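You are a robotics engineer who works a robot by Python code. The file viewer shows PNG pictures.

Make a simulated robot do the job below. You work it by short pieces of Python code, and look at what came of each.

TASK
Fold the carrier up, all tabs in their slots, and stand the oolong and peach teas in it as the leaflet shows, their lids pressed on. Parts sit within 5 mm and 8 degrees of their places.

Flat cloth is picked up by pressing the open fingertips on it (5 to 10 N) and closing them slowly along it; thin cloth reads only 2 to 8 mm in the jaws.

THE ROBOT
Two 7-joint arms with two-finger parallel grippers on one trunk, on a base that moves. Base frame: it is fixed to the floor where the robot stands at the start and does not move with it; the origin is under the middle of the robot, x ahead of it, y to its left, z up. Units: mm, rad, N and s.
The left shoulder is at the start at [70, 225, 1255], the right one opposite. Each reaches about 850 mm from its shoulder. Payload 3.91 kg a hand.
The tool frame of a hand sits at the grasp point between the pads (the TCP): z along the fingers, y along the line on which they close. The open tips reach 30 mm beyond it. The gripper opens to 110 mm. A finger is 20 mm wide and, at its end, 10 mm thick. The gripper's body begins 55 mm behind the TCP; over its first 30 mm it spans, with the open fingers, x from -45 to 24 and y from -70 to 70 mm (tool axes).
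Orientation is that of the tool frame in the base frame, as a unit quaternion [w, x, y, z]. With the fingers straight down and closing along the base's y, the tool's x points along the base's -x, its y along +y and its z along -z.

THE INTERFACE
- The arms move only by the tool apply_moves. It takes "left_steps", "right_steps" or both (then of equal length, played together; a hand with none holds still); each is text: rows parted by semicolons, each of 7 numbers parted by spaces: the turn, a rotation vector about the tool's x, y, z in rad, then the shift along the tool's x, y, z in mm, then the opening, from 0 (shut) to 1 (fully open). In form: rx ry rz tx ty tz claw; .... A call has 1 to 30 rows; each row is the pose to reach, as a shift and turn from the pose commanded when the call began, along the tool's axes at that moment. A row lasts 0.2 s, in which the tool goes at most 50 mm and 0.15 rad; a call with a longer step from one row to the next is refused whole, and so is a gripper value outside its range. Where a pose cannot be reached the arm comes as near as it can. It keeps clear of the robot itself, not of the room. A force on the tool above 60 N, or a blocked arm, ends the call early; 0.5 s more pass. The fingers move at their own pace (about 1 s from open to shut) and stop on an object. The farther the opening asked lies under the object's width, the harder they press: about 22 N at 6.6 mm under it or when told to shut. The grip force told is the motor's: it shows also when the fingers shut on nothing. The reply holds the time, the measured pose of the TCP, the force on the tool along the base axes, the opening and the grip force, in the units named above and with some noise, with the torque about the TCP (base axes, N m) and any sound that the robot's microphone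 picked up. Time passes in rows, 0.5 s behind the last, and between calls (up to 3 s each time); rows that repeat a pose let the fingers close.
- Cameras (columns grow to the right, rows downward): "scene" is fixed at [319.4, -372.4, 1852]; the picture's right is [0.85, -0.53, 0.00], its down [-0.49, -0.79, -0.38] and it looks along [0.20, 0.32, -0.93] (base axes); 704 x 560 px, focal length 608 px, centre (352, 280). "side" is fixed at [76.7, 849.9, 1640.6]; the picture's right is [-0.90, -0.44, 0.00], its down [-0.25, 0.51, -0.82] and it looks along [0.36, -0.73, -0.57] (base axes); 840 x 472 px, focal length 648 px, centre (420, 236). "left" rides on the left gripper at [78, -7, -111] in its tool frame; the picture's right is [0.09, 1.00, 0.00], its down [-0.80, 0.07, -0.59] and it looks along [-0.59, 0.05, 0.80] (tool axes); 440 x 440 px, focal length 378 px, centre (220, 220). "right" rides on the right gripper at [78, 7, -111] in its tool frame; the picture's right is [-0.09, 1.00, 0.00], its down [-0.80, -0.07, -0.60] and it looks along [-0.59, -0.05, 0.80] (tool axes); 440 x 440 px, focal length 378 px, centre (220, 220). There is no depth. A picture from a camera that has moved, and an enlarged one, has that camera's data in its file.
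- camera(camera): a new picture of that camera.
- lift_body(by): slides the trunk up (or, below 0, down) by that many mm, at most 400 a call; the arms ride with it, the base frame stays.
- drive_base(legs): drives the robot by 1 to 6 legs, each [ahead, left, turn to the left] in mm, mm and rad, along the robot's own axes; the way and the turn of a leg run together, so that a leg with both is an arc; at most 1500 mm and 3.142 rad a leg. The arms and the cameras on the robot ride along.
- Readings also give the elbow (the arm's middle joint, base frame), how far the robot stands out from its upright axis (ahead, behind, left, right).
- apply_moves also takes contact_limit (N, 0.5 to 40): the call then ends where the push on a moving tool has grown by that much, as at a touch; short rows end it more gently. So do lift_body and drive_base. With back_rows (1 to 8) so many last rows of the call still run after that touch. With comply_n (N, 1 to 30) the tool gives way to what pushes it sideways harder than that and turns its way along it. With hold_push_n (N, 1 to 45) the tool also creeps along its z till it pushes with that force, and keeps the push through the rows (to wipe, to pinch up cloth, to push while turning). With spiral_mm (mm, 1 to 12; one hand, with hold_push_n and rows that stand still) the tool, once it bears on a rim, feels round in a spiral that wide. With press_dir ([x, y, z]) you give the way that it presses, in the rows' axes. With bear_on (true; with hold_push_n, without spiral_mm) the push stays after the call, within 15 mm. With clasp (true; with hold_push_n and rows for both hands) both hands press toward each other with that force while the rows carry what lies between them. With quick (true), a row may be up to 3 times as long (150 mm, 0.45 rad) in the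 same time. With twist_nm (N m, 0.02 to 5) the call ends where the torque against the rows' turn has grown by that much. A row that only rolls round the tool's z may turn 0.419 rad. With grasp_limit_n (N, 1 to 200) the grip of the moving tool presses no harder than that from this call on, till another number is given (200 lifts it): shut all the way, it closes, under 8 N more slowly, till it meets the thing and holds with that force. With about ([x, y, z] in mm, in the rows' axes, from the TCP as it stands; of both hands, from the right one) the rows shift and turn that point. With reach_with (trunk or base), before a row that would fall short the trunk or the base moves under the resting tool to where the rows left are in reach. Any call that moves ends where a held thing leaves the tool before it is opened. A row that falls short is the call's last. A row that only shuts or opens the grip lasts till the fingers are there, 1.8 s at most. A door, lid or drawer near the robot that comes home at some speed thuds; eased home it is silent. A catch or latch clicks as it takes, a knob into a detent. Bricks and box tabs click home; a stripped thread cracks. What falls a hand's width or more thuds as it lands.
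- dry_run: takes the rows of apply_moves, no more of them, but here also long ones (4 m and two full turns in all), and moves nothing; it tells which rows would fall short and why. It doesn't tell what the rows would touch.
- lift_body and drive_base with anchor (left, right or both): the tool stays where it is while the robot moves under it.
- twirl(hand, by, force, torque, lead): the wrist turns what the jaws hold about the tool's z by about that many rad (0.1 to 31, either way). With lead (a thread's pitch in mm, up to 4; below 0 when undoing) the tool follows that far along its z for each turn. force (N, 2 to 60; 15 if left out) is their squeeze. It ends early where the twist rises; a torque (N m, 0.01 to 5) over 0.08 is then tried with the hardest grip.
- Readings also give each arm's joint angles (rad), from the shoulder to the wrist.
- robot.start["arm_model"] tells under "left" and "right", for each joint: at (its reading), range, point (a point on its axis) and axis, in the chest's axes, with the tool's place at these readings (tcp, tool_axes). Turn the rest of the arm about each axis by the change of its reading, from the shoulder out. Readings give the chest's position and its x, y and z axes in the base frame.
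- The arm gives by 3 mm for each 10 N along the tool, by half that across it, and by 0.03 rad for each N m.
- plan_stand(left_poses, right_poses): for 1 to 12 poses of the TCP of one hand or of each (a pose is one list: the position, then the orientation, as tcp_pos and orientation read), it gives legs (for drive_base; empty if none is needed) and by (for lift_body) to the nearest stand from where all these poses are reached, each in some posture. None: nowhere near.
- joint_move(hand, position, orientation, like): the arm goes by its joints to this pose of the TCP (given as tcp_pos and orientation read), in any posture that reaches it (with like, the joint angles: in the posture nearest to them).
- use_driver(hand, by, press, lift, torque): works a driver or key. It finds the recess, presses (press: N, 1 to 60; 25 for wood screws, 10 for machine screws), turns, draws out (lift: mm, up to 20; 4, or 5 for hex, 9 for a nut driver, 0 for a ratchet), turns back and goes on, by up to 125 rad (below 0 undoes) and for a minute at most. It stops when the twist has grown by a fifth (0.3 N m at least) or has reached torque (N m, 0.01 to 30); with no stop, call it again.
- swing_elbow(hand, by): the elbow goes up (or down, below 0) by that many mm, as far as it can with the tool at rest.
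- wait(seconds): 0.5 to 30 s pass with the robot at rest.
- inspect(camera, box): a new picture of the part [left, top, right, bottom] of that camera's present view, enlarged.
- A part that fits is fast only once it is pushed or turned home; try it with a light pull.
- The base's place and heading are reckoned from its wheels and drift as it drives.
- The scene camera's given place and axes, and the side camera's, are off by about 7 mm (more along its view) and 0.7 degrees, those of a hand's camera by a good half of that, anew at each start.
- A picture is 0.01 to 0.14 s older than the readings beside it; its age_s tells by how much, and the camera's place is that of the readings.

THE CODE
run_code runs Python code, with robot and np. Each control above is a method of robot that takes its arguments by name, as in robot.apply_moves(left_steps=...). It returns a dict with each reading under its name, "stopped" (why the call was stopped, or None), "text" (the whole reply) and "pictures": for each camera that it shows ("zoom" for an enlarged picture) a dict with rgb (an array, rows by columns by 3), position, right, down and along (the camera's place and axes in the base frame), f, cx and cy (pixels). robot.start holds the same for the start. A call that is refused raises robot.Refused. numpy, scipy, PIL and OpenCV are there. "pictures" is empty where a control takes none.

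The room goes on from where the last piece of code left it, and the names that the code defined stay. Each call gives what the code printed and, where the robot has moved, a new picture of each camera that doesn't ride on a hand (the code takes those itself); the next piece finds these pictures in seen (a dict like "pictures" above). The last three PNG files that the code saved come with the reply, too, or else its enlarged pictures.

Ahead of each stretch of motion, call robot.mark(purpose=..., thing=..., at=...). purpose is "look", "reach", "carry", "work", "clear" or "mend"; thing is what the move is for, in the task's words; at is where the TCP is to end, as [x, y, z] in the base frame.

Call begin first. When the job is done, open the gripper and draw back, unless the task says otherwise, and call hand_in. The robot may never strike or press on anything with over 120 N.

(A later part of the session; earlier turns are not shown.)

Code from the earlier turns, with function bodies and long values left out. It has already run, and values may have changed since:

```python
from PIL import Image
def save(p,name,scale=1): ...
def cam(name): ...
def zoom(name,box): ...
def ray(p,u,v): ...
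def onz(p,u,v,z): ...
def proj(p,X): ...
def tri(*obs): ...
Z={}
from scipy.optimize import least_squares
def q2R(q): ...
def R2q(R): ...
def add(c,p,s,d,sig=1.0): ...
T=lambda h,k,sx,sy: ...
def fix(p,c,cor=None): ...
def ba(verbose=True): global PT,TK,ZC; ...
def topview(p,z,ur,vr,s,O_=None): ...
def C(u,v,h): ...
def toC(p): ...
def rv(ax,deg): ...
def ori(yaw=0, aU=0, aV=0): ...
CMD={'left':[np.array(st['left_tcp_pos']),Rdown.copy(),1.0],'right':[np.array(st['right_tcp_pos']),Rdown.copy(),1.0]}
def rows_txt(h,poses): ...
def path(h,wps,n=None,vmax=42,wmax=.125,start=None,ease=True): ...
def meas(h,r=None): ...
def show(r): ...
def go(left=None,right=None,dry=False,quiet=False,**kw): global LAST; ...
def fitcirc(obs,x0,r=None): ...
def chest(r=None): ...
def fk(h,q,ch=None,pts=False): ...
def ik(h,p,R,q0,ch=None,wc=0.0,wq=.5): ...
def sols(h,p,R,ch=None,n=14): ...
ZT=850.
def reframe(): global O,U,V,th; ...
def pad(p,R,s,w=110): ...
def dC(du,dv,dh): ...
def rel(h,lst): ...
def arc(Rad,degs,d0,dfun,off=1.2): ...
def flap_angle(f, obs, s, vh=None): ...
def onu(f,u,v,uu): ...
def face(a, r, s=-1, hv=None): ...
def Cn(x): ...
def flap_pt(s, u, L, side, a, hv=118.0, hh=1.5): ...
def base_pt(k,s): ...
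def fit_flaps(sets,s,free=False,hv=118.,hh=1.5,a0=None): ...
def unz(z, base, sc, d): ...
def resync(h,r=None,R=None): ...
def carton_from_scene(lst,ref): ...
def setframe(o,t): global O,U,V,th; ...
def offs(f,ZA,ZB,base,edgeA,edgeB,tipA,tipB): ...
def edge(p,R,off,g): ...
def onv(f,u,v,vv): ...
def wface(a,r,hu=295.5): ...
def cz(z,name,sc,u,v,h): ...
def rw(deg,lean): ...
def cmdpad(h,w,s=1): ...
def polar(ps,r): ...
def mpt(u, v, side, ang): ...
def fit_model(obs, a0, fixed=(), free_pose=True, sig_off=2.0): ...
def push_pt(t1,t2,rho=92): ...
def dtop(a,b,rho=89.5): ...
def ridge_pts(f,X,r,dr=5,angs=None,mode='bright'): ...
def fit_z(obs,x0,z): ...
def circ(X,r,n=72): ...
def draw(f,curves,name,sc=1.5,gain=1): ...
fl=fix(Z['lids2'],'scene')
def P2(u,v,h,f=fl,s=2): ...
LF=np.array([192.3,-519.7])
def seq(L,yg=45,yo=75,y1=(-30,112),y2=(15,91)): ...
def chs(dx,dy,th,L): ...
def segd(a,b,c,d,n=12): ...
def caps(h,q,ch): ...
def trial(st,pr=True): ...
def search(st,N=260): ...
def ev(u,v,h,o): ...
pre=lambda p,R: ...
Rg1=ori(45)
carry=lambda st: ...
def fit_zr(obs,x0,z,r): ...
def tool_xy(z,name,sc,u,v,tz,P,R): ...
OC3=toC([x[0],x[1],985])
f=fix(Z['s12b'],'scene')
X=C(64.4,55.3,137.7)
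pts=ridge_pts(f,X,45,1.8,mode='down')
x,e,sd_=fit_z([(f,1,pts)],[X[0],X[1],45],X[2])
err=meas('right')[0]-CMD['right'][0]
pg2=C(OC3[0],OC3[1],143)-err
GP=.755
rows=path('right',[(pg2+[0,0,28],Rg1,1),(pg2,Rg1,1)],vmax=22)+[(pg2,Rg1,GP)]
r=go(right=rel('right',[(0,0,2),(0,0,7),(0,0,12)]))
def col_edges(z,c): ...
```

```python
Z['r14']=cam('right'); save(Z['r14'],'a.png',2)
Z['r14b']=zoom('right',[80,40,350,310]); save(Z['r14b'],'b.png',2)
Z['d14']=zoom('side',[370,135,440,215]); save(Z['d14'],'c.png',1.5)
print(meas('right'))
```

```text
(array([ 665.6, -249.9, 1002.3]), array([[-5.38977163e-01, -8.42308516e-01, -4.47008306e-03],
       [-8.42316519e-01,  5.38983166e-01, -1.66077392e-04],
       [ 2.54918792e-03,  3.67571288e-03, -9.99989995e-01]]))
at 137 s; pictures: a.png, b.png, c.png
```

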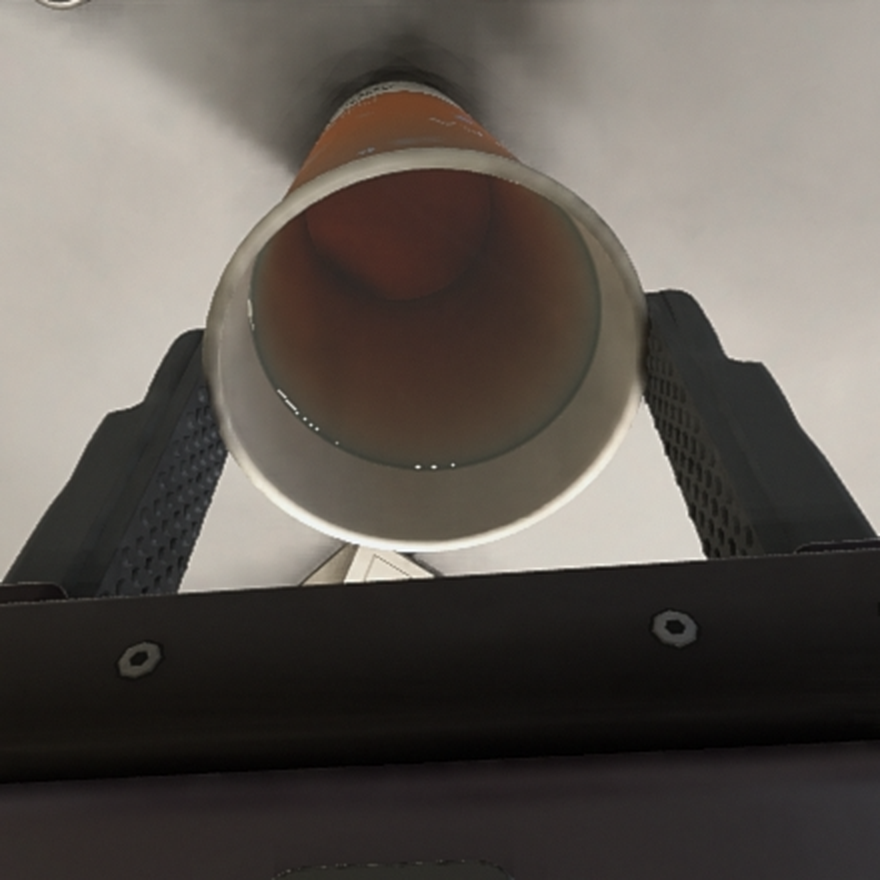

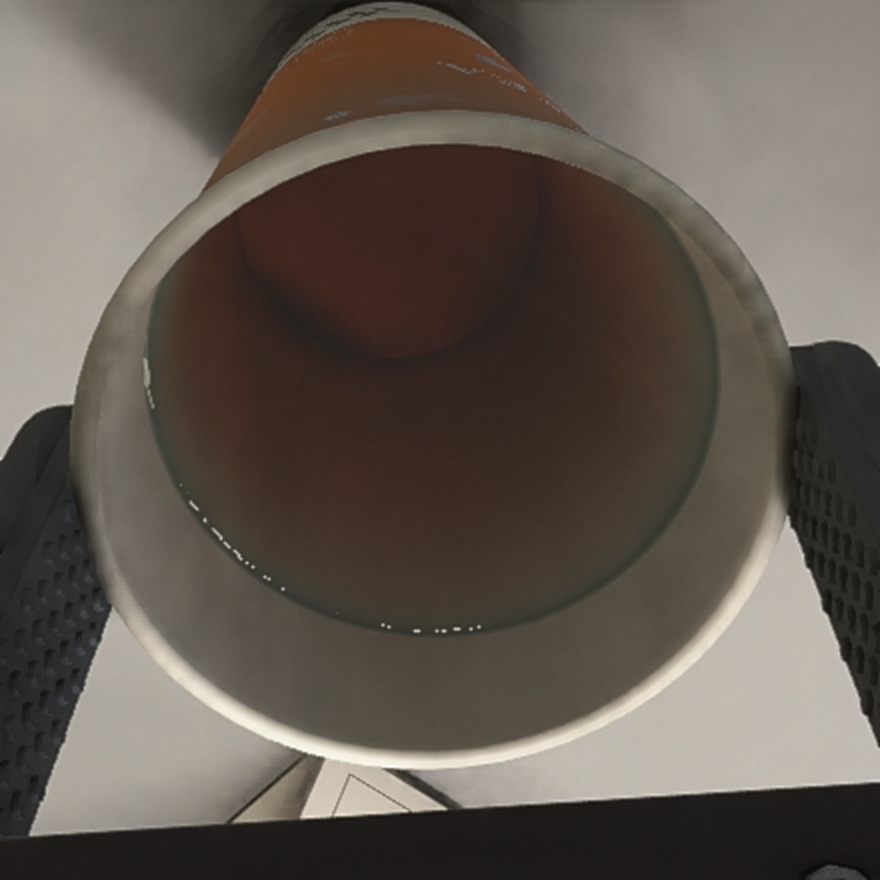

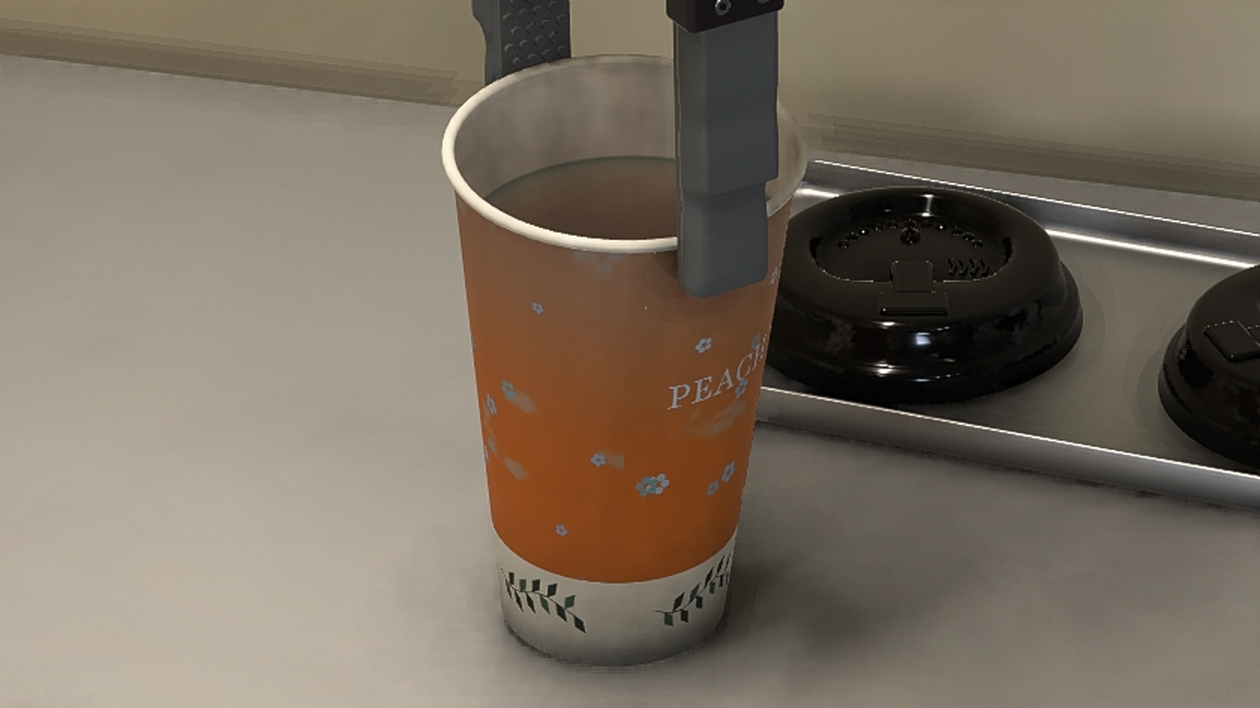

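```python
f=fix(Z['r14b'],'right'); fz=fix(Z['r14z'],'right'); fz0=fix(Z['r13z'],'right'); fdd=fix(Z['d14'],'side')
outer=[(71,440),(88,340),(140,255),(205,192),(320,132),(460,110),(590,135),(690,195),(765,285),(797,400),(775,540),(700,655),(570,738),(420,769),(290,750),(170,680),(105,595)]
def onp(p,u,v,X,n):
    o,d=ray(p,u,v); return o+d*((X-o)@n)/(d@n)
footh=[(800-660,122),(850-660,102),(895-660,97),(950-660,103),(990-660,122)]
foots=[(505,622),(540,650),(615,666),(680,655),(725,622)]
rims=[(442,150),(460,105),(520,68),(600,55),(808,155),(790,200),(600,252),(520,235),(465,195)]
def res(x):
    n=np.array([x[3],x[4],1]); n=n/np.linalg.norm(n); T=x[:3]; B=T-135*n; off=np.r_[x[6],x[7],0]
    e=[]
    for u,v in outer:
        d=onp(f,(u+.5)/2,(v+.5)/2,T,n)-T; ey=CMD['right'][1][:,1]; c2=(d@ey)**2/(d@d)
        e.append(np.linalg.norm(d)-(45-x[5]*c2))
    e+=[np.linalg.norm(onp(fz,(u+.5)/1.5,(v+.5)/1.5,B,n)-B)-29.5 for u,v in footh]
    e+=[.5*(np.linalg.norm(onp(fdd,(u+.5)/1.5,(v+.5)/1.5,B+off,n)-B-off)-29.5) for u,v in foots]
    e+=[.5*(np.linalg.norm(onp(fdd,(u+.5)/1.5,(v+.5)/1.5,T+off,n)-T-off)-45) for u,v in rims]
    return np.r_[e,.3*x[6:8]]
s_=least_squares(res,np.r_[C(226,-355,139),0,0,1,0,0]); x=s_.x; n=np.array([x[3],x[4],1]); n/=np.linalg.norm(n)
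print('rim',toC(x[:3]).round(1),'foot',toC(x[:3]-135*n).round(1),'tilt',np.degrees(np.arccos(n[2])).round(1),'dent',x[5].round(1),x[6:],np.abs(s_.fun).max())
print('foot before',fit_zr([(fz0,1.5,[(200,132),(250,110),(305,104),(360,112),(410,135)])],C(227,-357,0),ZT,29.5))
```

```text
rim [ 226.5 -355.   137.9] foot [ 234.6 -363.6    3.4] tilt 5.0 dent 1.3 [-2.15962411  3.2214622 ] 0.9664386589340009
foot before (array([ 228.05, -358.44,    0.  ]), np.float64(0.1))
at 137 s; pictures: none, as the robot has not moved
```

```python
robot.mark(purpose='mend',thing='peach tea',at=C(234.2,-363.2,139.5).round(1).tolist())
r=go(right=rel('right',[(1.8,-1.9,-1.5),(4.8,-5.1,-4.5),(7.2,-7.7,-9),(7.5,-8,-13.5)]))
Z['r15z']=zoom('right',[150,20,290,160])
GP=.72
p=CMD['right'][0]
r=go(right=[(p,Rg1,GP)],grasp_limit_n=7.5)
Z['r16z']=zoom('right',[150,20,290,160]); Z['r16']=cam('right'); save(Z['r16'],'b.png',2)
Image.fromarray(np.hstack([Z['r13z']['rgb'],Z['r15z']['rgb'],Z['r16z']['rgb']])).save('a.png')
```

```text
t 138.5 stopped: None
  left tcpC [ 32.3 249.9 149.3] err [-0.4  0.4  1. ] rot [-0.03  0.15  0.02] F [ 0.3 -0.4 -0.6] w 78.3 gf 0.0
  right tcpC [ 234.2 -364.1  142.9] err [ 1.5 -1.9  2. ] rot [-0.11 -0.03  0.12] F [ 2.2 -0.8  4. ] w 84.9 gf 4.9
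  | right joints allow a turn about the tool's z of: [1.92, -4.363]
t 139.7 stopped: None
  left tcpC [ 32.  249.9 149.6] err [-0.7  0.4  1.3] rot [-0.11  0.07  0.04] F [ 0.2 -0.1 -0.4] w 78.3 gf 0.1
  right tcpC [ 233.9 -363.1  141.2] err [ 1.2 -0.9  0.3] rot [-0.08 -0.14 -0.13] F [ 1.6 -1.7  3.7] w 82.8 gf 5.8
  | right joints allow a turn about the tool's z of: [1.92, -4.363]
at 140 s; pictures: scene, side, b.png, a.png
```

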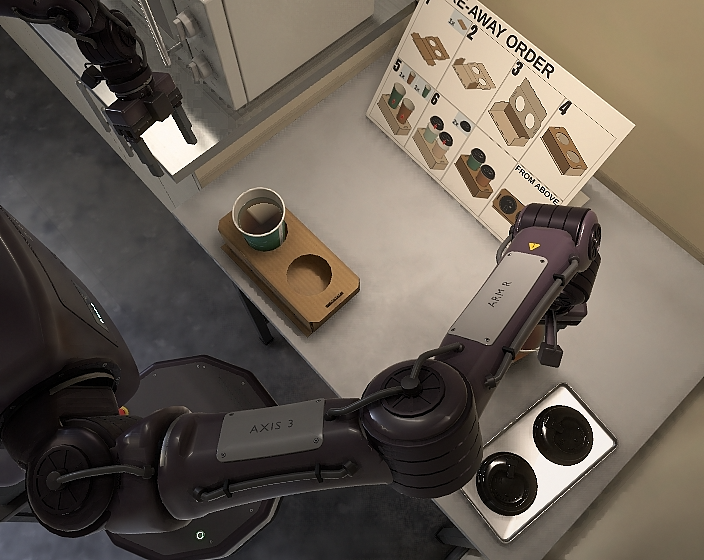

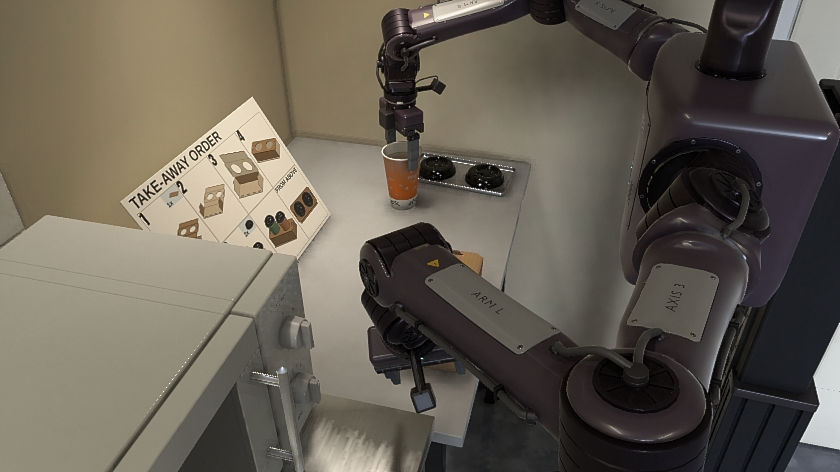

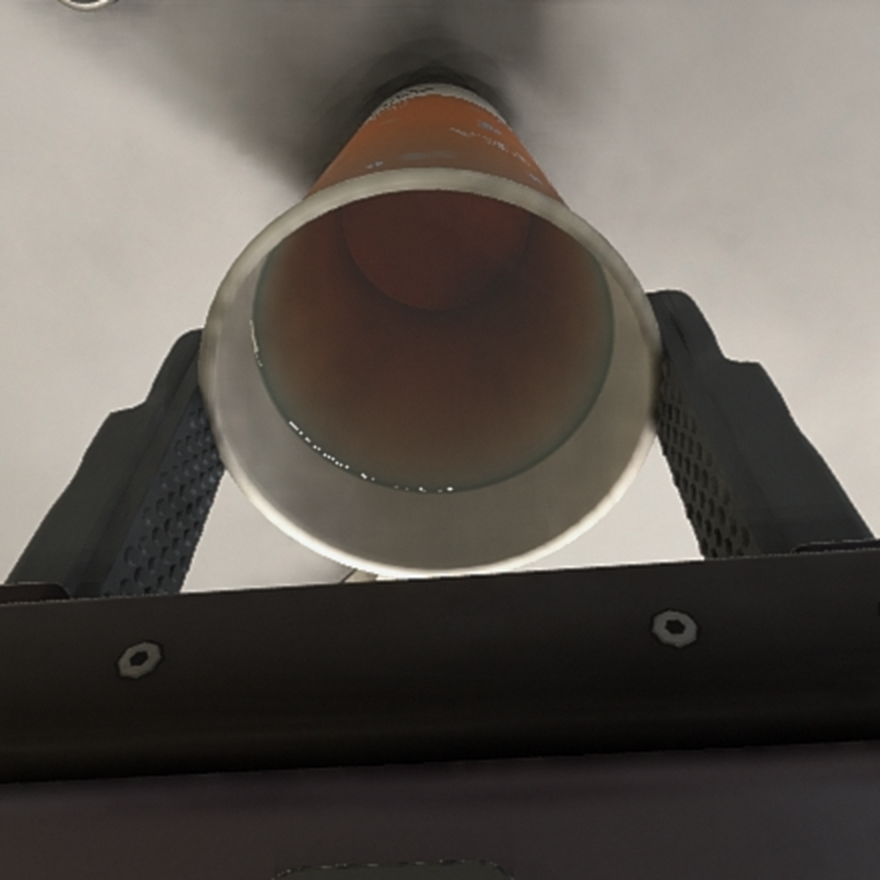

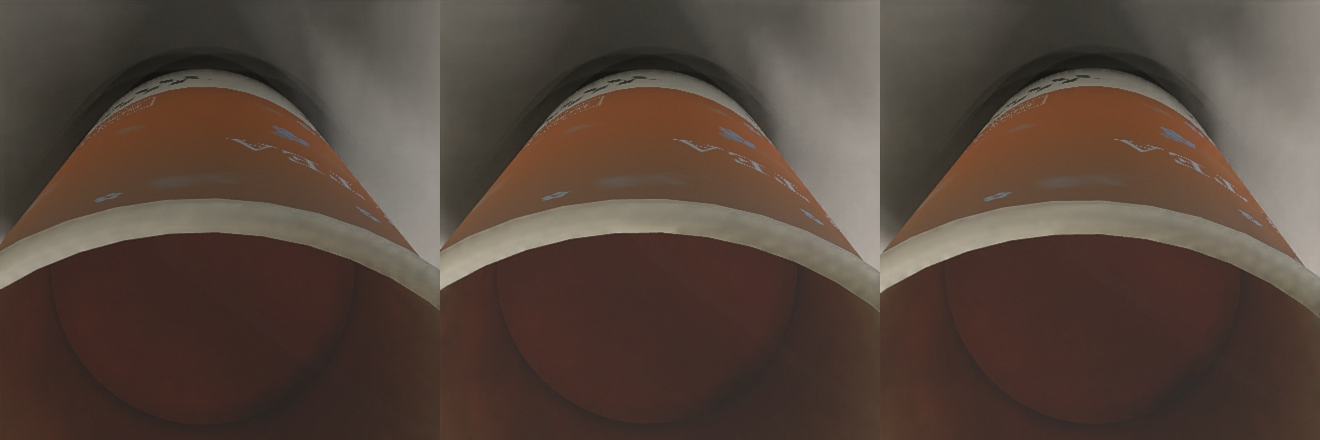

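```python
for i in range(4):
    q=robot.camera(camera='right'); print({k:q[k] for k in q if k in('t','right_gripper_width','right_grasp_force','right_wrist_force')})
print(q['text'][:400])
```

```text
{}
{}
{}
{}
taken
at 140 s; pictures: none, as the robot has not moved
```

```python
robot.mark(purpose='carry',thing='peach tea',at=C(66.3,-56.5,145).round(1).tolist())
r=go(right=rel('right',[(0,0,2.5),(0,0,7),(0,0,11)]))
Z['r17z']=zoom('right',[150,20,290,160])
Image.fromarray(np.hstack([Z['r16z']['rgb'],Z['r17z']['rgb']])).resize((1320,660)).save('a.png')
print(sorted(int(v) for v in col_edges(Z['r16z'],215)),sorted(int(v) for v in col_edges(Z['r17z'],215)))
```

```text
t 140.8 stopped: None
  left tcpC [ 32.5 249.8 149.6] err [-0.3  0.3  1.3] rot [-0.11  0.07  0.04] F [-0.7 -0.5 -0.7] w 78.3 gf 0.0
  right tcpC [ 232.5 -363.7  150.4] err [-0.2 -1.5 -1.5] rot [-0.14  0.08 -0.13] F [-0.3  0.9 -4.5] w 82.1 gf 6.4
  | right joints allow a turn about the tool's z of: [1.92, -4.189]
[68, 85, 86, 199, 200, 201, 233, 234] [68, 69, 86, 87, 198, 199, 232, 233]
at 141 s; pictures: scene, side, a.png
```

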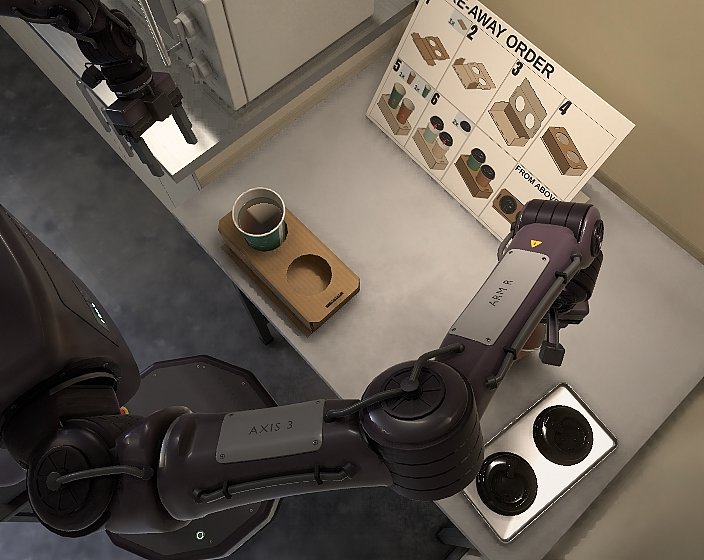

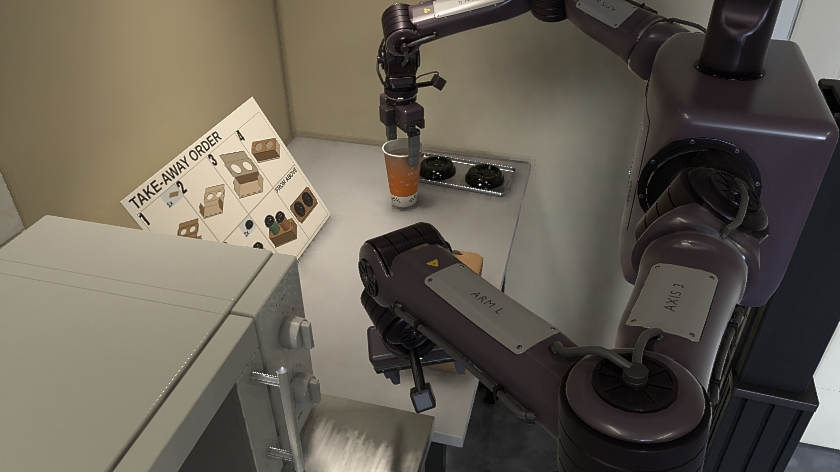

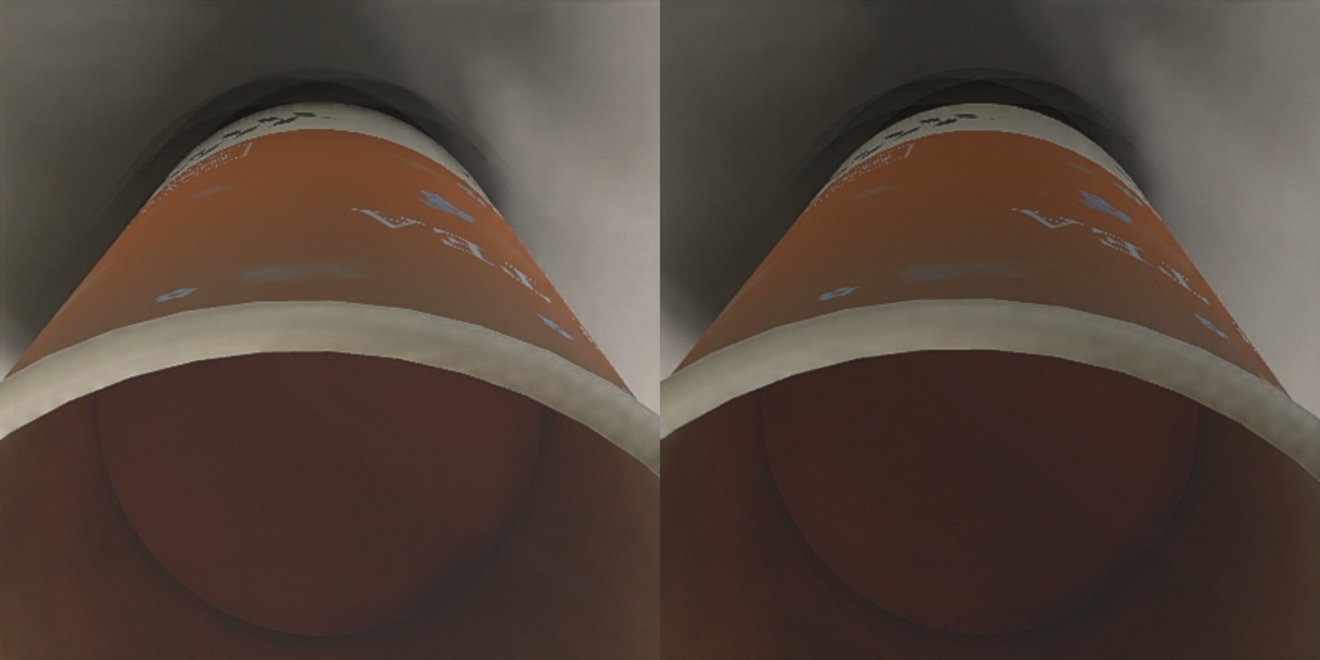

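```python
cr=path('right',[(C(205,-330,172),Rg1,GP),(C(105,-195,221),Rg1,GP),(C(72,-105,226),Rg1,GP),(C(66.5,-56.8,219),Rg1,GP)],vmax=23)
print(len(cr)); d=go(right=cr,dry=True)
if 'every row' in d['text']:
    r=go(right=cr)
    Z['r18']=cam('right'); f=fix(Z['r18'],'right'); draw(f,[circ(C(65.2,53.9,63),38),circ(C(66.3,-57.5,63),38)],'a.png',2)
    Z['r18z']=zoom('right',[140,10,290,160]); save(Z['r18z'],'c.png',2)
    Z['r18y']=zoom('right',[150,20,290,160]); print(sorted(int(v) for v in col_edges(Z['r18y'],215)))
```

```text
17
17 rows: every row is in reach
t 145.1 stopped: None
  left tcpC [ 32.5 250.  149. ] err [-0.3  0.5  0.7] rot [-0.03  0.15  0.02] F [-0.8  0.6 -0.2] w 78.3 gf 0.1
  right tcpC [ 67.5 -58.  218.1] err [ 1.  -1.2 -0.9] rot [-0.17  0.19 -0.13] F [-0.1 -0.3 -3.6] w 81.5 gf 6.4
  | right joints allow a turn about the tool's z of: [0.698, -5.585]
[68, 85, 86, 198, 199, 231, 232, 233]
at 145 s; pictures: scene, side, a.png, c.png
```

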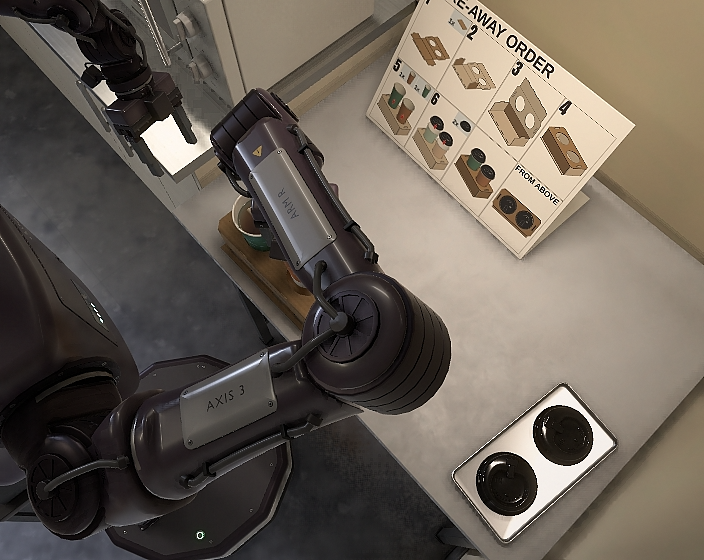

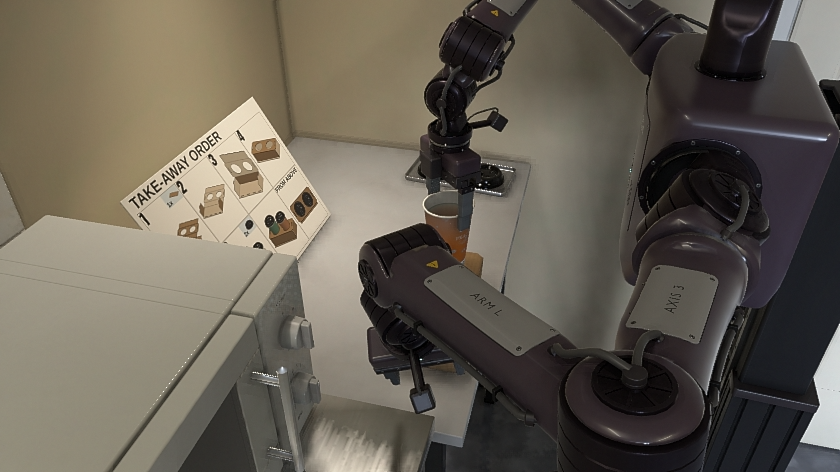

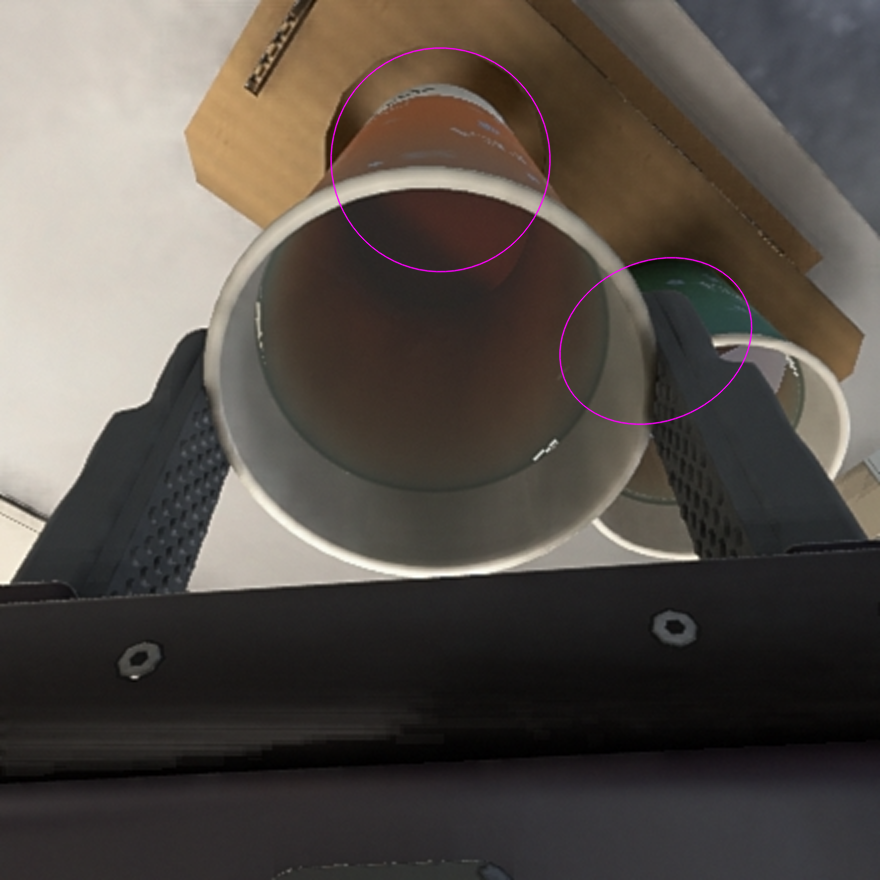

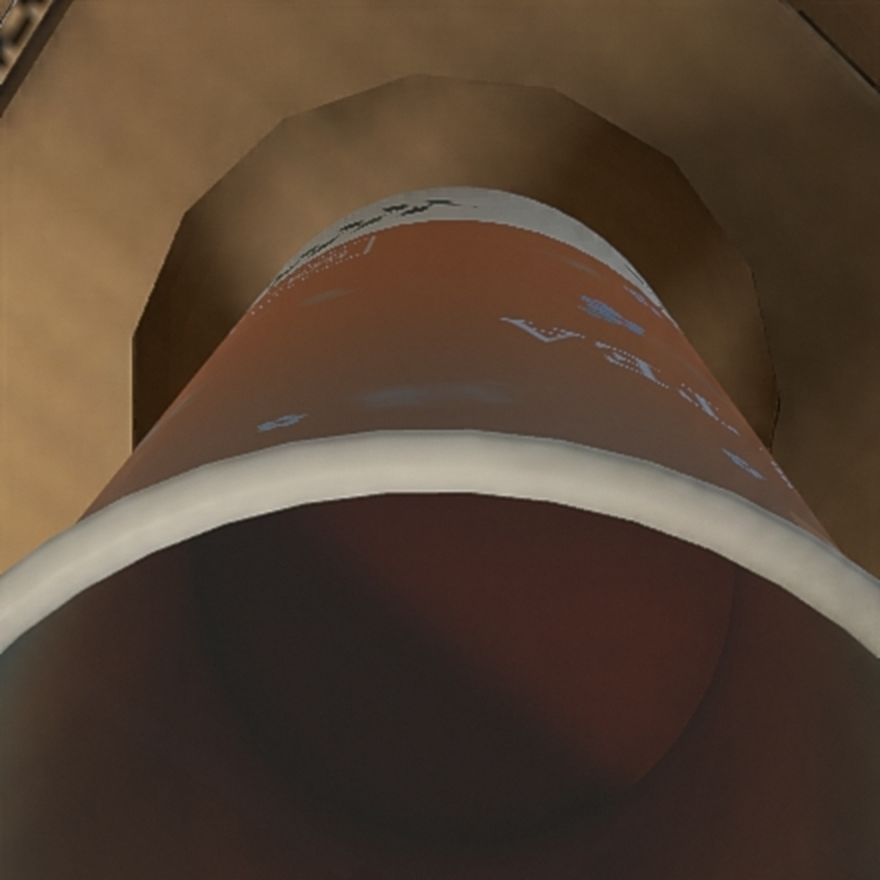

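```python
f=fix(Z['r18z'],'right')
ho,_=fit_zr([(f,2,[(132,336),(185,213),(283,118),(416,73),(554,88),(673,157),(752,271),(779,400)])],C(66,-55,0),ZT+63,38)
fo,_=fit_zr([(f,2,[(305,246),(370,202),(455,186),(530,198),(600,240)])],C(66,-55,0),ZT+218.1-141.2,29.5)
print(ho,fo)
dd=(ho-fo)[:2]+[0.8,0]
assert np.abs(dd).max()<4
c=toC(CMD['right'][0]); u_,v_=c[:2]+dd; print(u_,v_)
pR=C(u_,v_,144.0)
rows=path('right',[(C(u_,v_,198),Rg1,GP),(C(u_,v_,151),Rg1,GP)],vmax=18)+[(C(u_,v_,147),Rg1,GP),(C(u_,v_,145),Rg1,GP),(pR,Rg1,GP)]
robot.mark(purpose='carry',thing='peach tea',at=pR.round(1).tolist())
print(len(rows)); r=go(right=rows)
Z['r19']=cam('right'); save(Z['r19'],'a.png',2)
```

```text
[ 66.62 -59.84  63.  ] [ 66.96 -58.86  76.9 ]
66.96000000000006 -57.780000000000015
9
t 147.1 stopped: None
  left tcpC [ 32.1 250.  149.3] err [-0.7  0.5  1. ] rot [-0.28  0.22  0.01] F [1.  0.2 0. ] w 78.3 gf 0.1
  right tcpC [ 67.5 -58.5 145.5] err [ 0.6 -0.8  1.5] rot [-0.14  0.08 -0.13] F [-0.5 -0.2  0.8] w 81.5 gf 5.9
  | right joints allow a turn about the tool's z of: [0.873, -5.411]
at 147 s; pictures: scene, side, a.png
```

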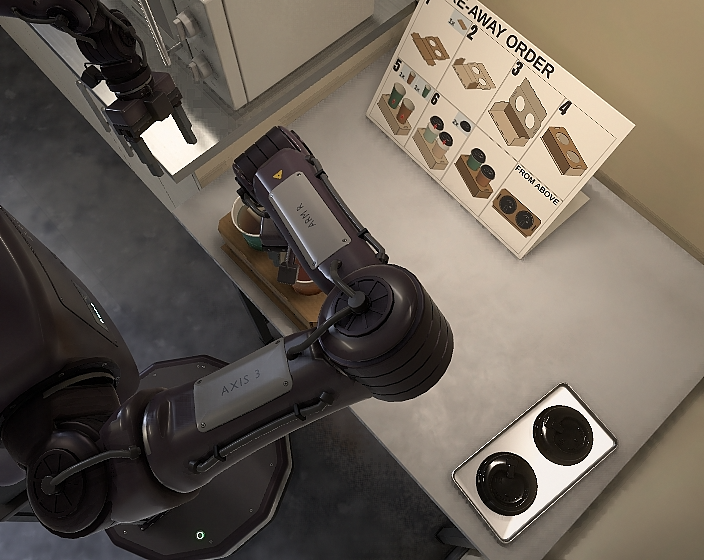

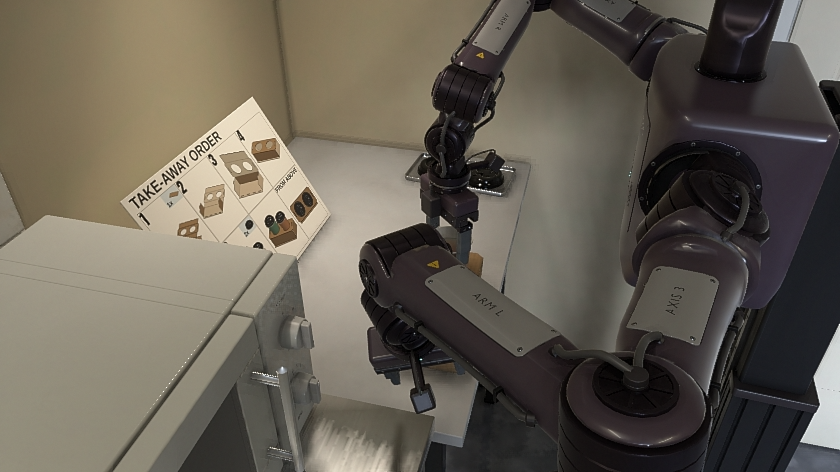

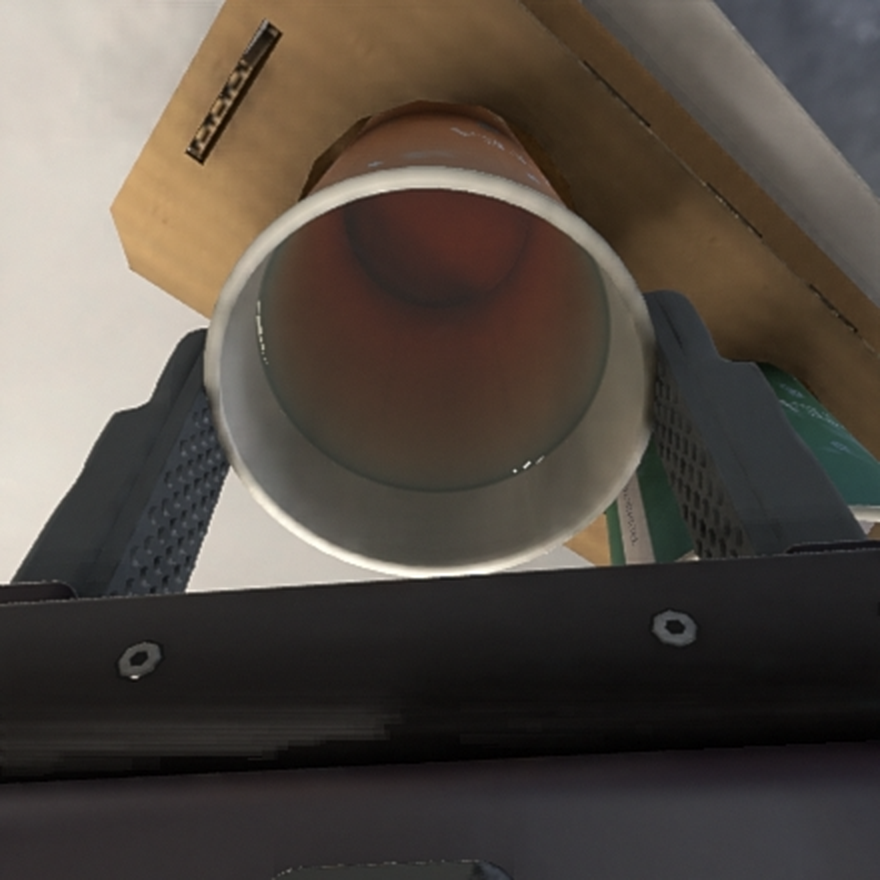

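```python
Z['d19']=zoom('side',[455,155,520,195])
f=fix(Z['d19'],'side')
im=(np.clip(f['rgb']/255*2.5,0,1)**0.7*255).astype(np.uint8); Image.fromarray(im).resize((1260,708),Image.LANCZOS).save('a.png')
# triangulate features: scene (lids2, scale 2) with side (d14, scale 1.5) for the far lid
fdd=fix(Z['d14'],'side')
for nm,a,b in [('vent',(1058,387),(910,235)),('tabA',(822,184),(879,309)),('tabB',(781,262),(948,310)),('tail',(945,305),(913,262)),('dot0',(1081,290),(843,243)),('dot10',(993,464),(980,243))]:
    X,e=tri((fl,(a[0]+.5)/2,(a[1]+.5)/2),(fdd,(b[0]+.5)/1.5,(b[1]+.5)/1.5)); print(nm,toC(X).round(1),np.round(e,1))
fn=fix(Z['r7n'],'right')
for nm,a,b in [('vent',(463,859),(84,341)),('tabA',(460,541),(297,778)),('tabB',(562,559),(160,787)),('dot0',(362,811),(254,364))]:
    X,e=tri((fl,(a[0]+.5)/2,(a[1]+.5)/2),(fn,(b[0]+.5)/2,(b[1]+.5)/2)); print('near',nm,toC(X).round(1),np.round(e,1))
for nm,a,b in [('far',(1081,290),(993,464)),('near',(362,811),(571,861))]:
    A_,B_=P2(*a,15),P2(*b,15); print(nm,'dots dir',np.degrees(np.arctan2(*(B_-A_)[1::-1])).round(1))
g=dict(fdd); g['rgb']=(np.clip(fdd['rgb']/255*2.5,0,1)**0.7*255).astype(np.uint8)
L0=LF+[-1,2.5]
draw(g,[circ(C(*L0,1.5),47.8),circ(C(*L0,9),46.5),circ(C(*L0,20),39)],'b.png',1.5)
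```

```text
vent [ 195.9 -536.8   20.4] [0.2 0.2]
tabA [ 191.6 -483.4   26.2] [0.5 0.5]
tabB [ 174.3 -487.4   26.4] [0.4 0.4]
tail [ 190.  -512.8   25.7] [0.7 0.7]
dot0 [ 212.9 -528.7   19.9] [0. 0.]
dot10 [ 176.4 -537.5   20.2] [0.6 0.6]
near vent [  55.4 -517.9   22.2] [1.1 1.1]
near tabA [  95.1 -481.1   25.6] [0.7 0.7]
near tabB [ 106.3 -495.9   24.5] [1. 1.]
near dot0 [  48.9 -500.7   20.1] [1.1 1.1]
far dots dir -166.1
near dots dir -56.0
at 147 s; pictures: a.png, b.png
```

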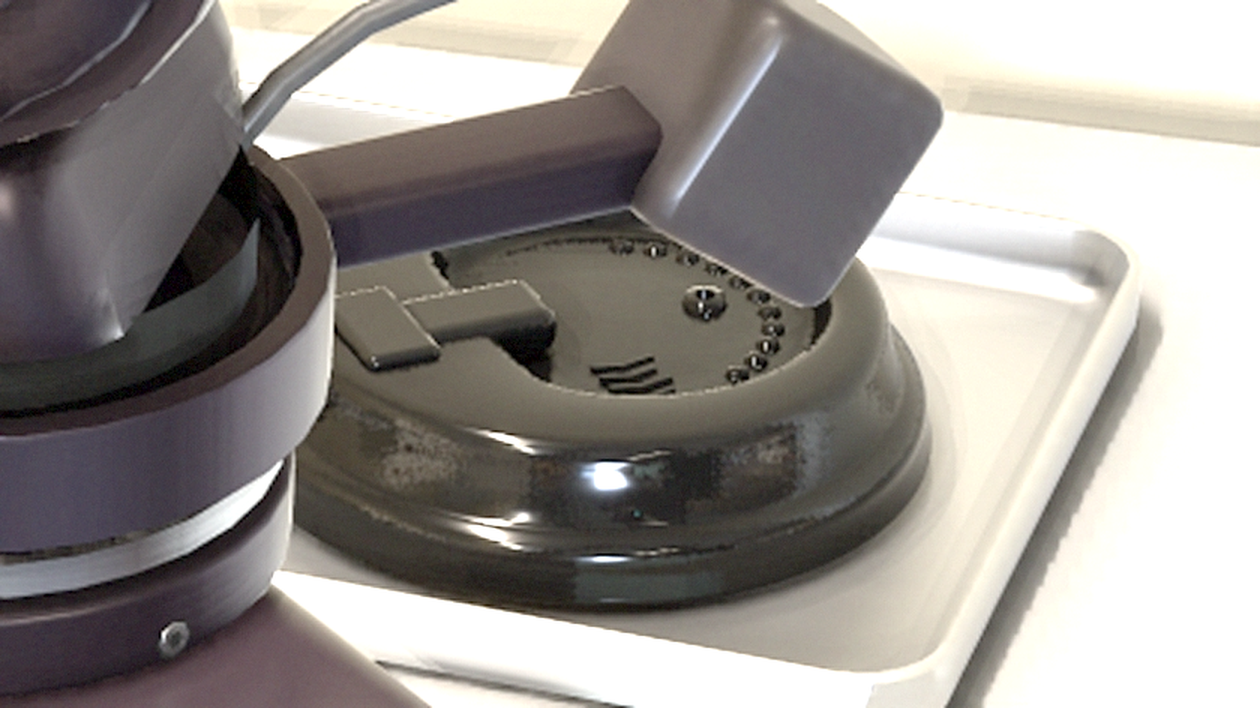

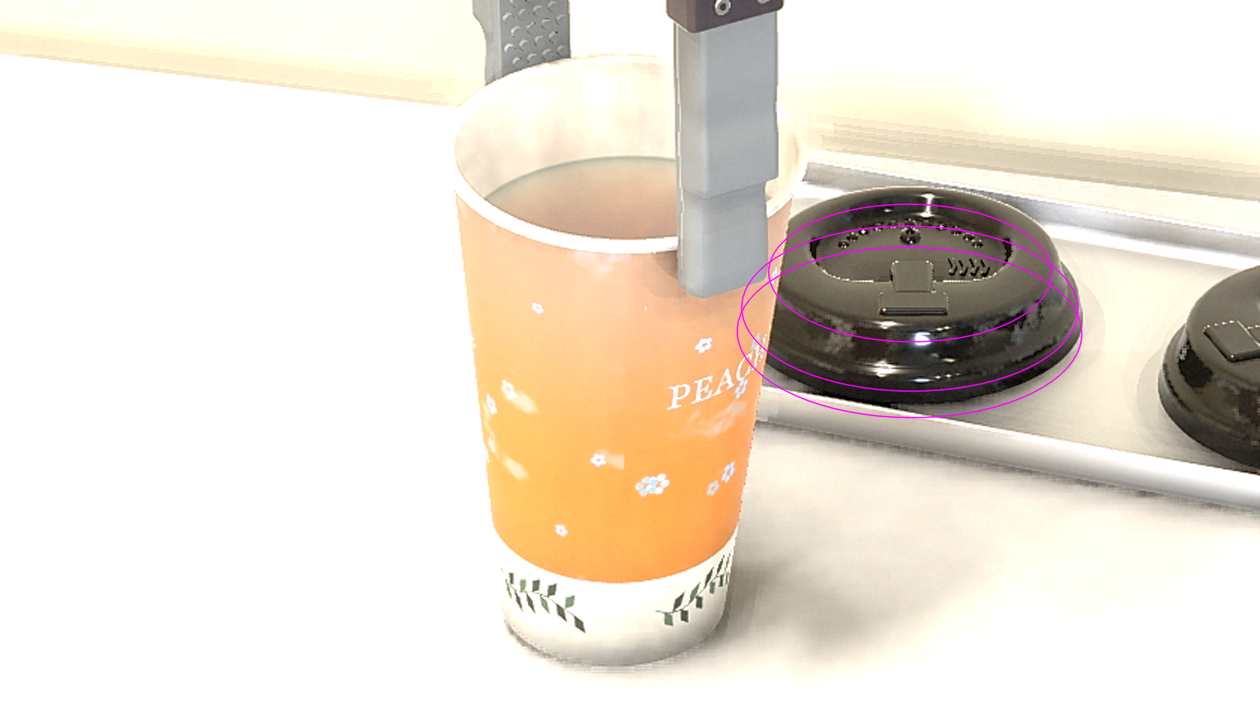

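```python
robot.mark(purpose='clear',thing='peach tea',at=C(67,-70,185).round(1).tolist())
r=go(right=[(pR,Rg1,1)])
LN2=np.array([69.8,-508.5]); Rn=ori(-51)
rows=path('right',[(C(67,-59,176),ori(44),1),(C(68,-130,190),ori(30),1),(C(70,-400,140),ori(-25),.955),(C(*LN2,85),Rn,.955)],wmax=.135)
print(len(rows)); d=go(right=rows+[(C(*LN2,34),Rn,.955)],dry=True)
if 'every row' in d['text'] and r['right_gripper_width']>104:
    robot.mark(purpose='reach',thing='lid',at=C(*LN2,35).round(1).tolist())
    r=go(right=rows)
    Z['r20']=cam('right'); save(Z['r20'],'c.png',2)
    Z['r20z']=zoom('right',[100,10,320,230]); g=fix(Z['r20z'],'right'); g['rgb']=(np.clip(g['rgb']/255*2,0,1)**0.7*255).astype(np.uint8); draw(g,[circ(C(*LN2,5),47.8)],'a.png',2)
    Z['s20']=zoom('scene',[205,150,385,340]); save(Z['s20'],'b.png',1.5)
```

```text
t 148.4 stopped: None
  left tcpC [ 32.4 250.  149. ] err [-0.4  0.5  0.7] rot [-0.2   0.16  0.12] F [ 0.2 -1.   0.5] w 78.3 gf 0.1
  right tcpC [ 67.7 -58.3 145.4] err [ 0.7 -0.5  1.4] rot [-0.03  0.11 -0.13] F [0.2 0.5 0. ] w 109.5 gf 0.1
  | right joints allow a turn about the tool's z of: [0.873, -5.411]
15
16 rows: every row is in reach
t 153.5 stopped: None
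  left tcpC [ 33.8 248.5 148.7] err [ 1.  -1.   0.4] rot [-0.12  0.09  0.13] F [-0.4 -0.3  0. ] w 78.3 gf 0.0
  right tcpC [  70.1 -509.1   84.7] err [ 0.3 -0.6 -0.3] rot [ 0.16  0.04 -0.01] F [ 1.3  0.7 -0.6] w 109.5 gf 0.1
  | right joints allow a turn about the tool's z of: [0.349, -5.585]
at 154 s; pictures: scene, side, c.png, a.png, b.png
```

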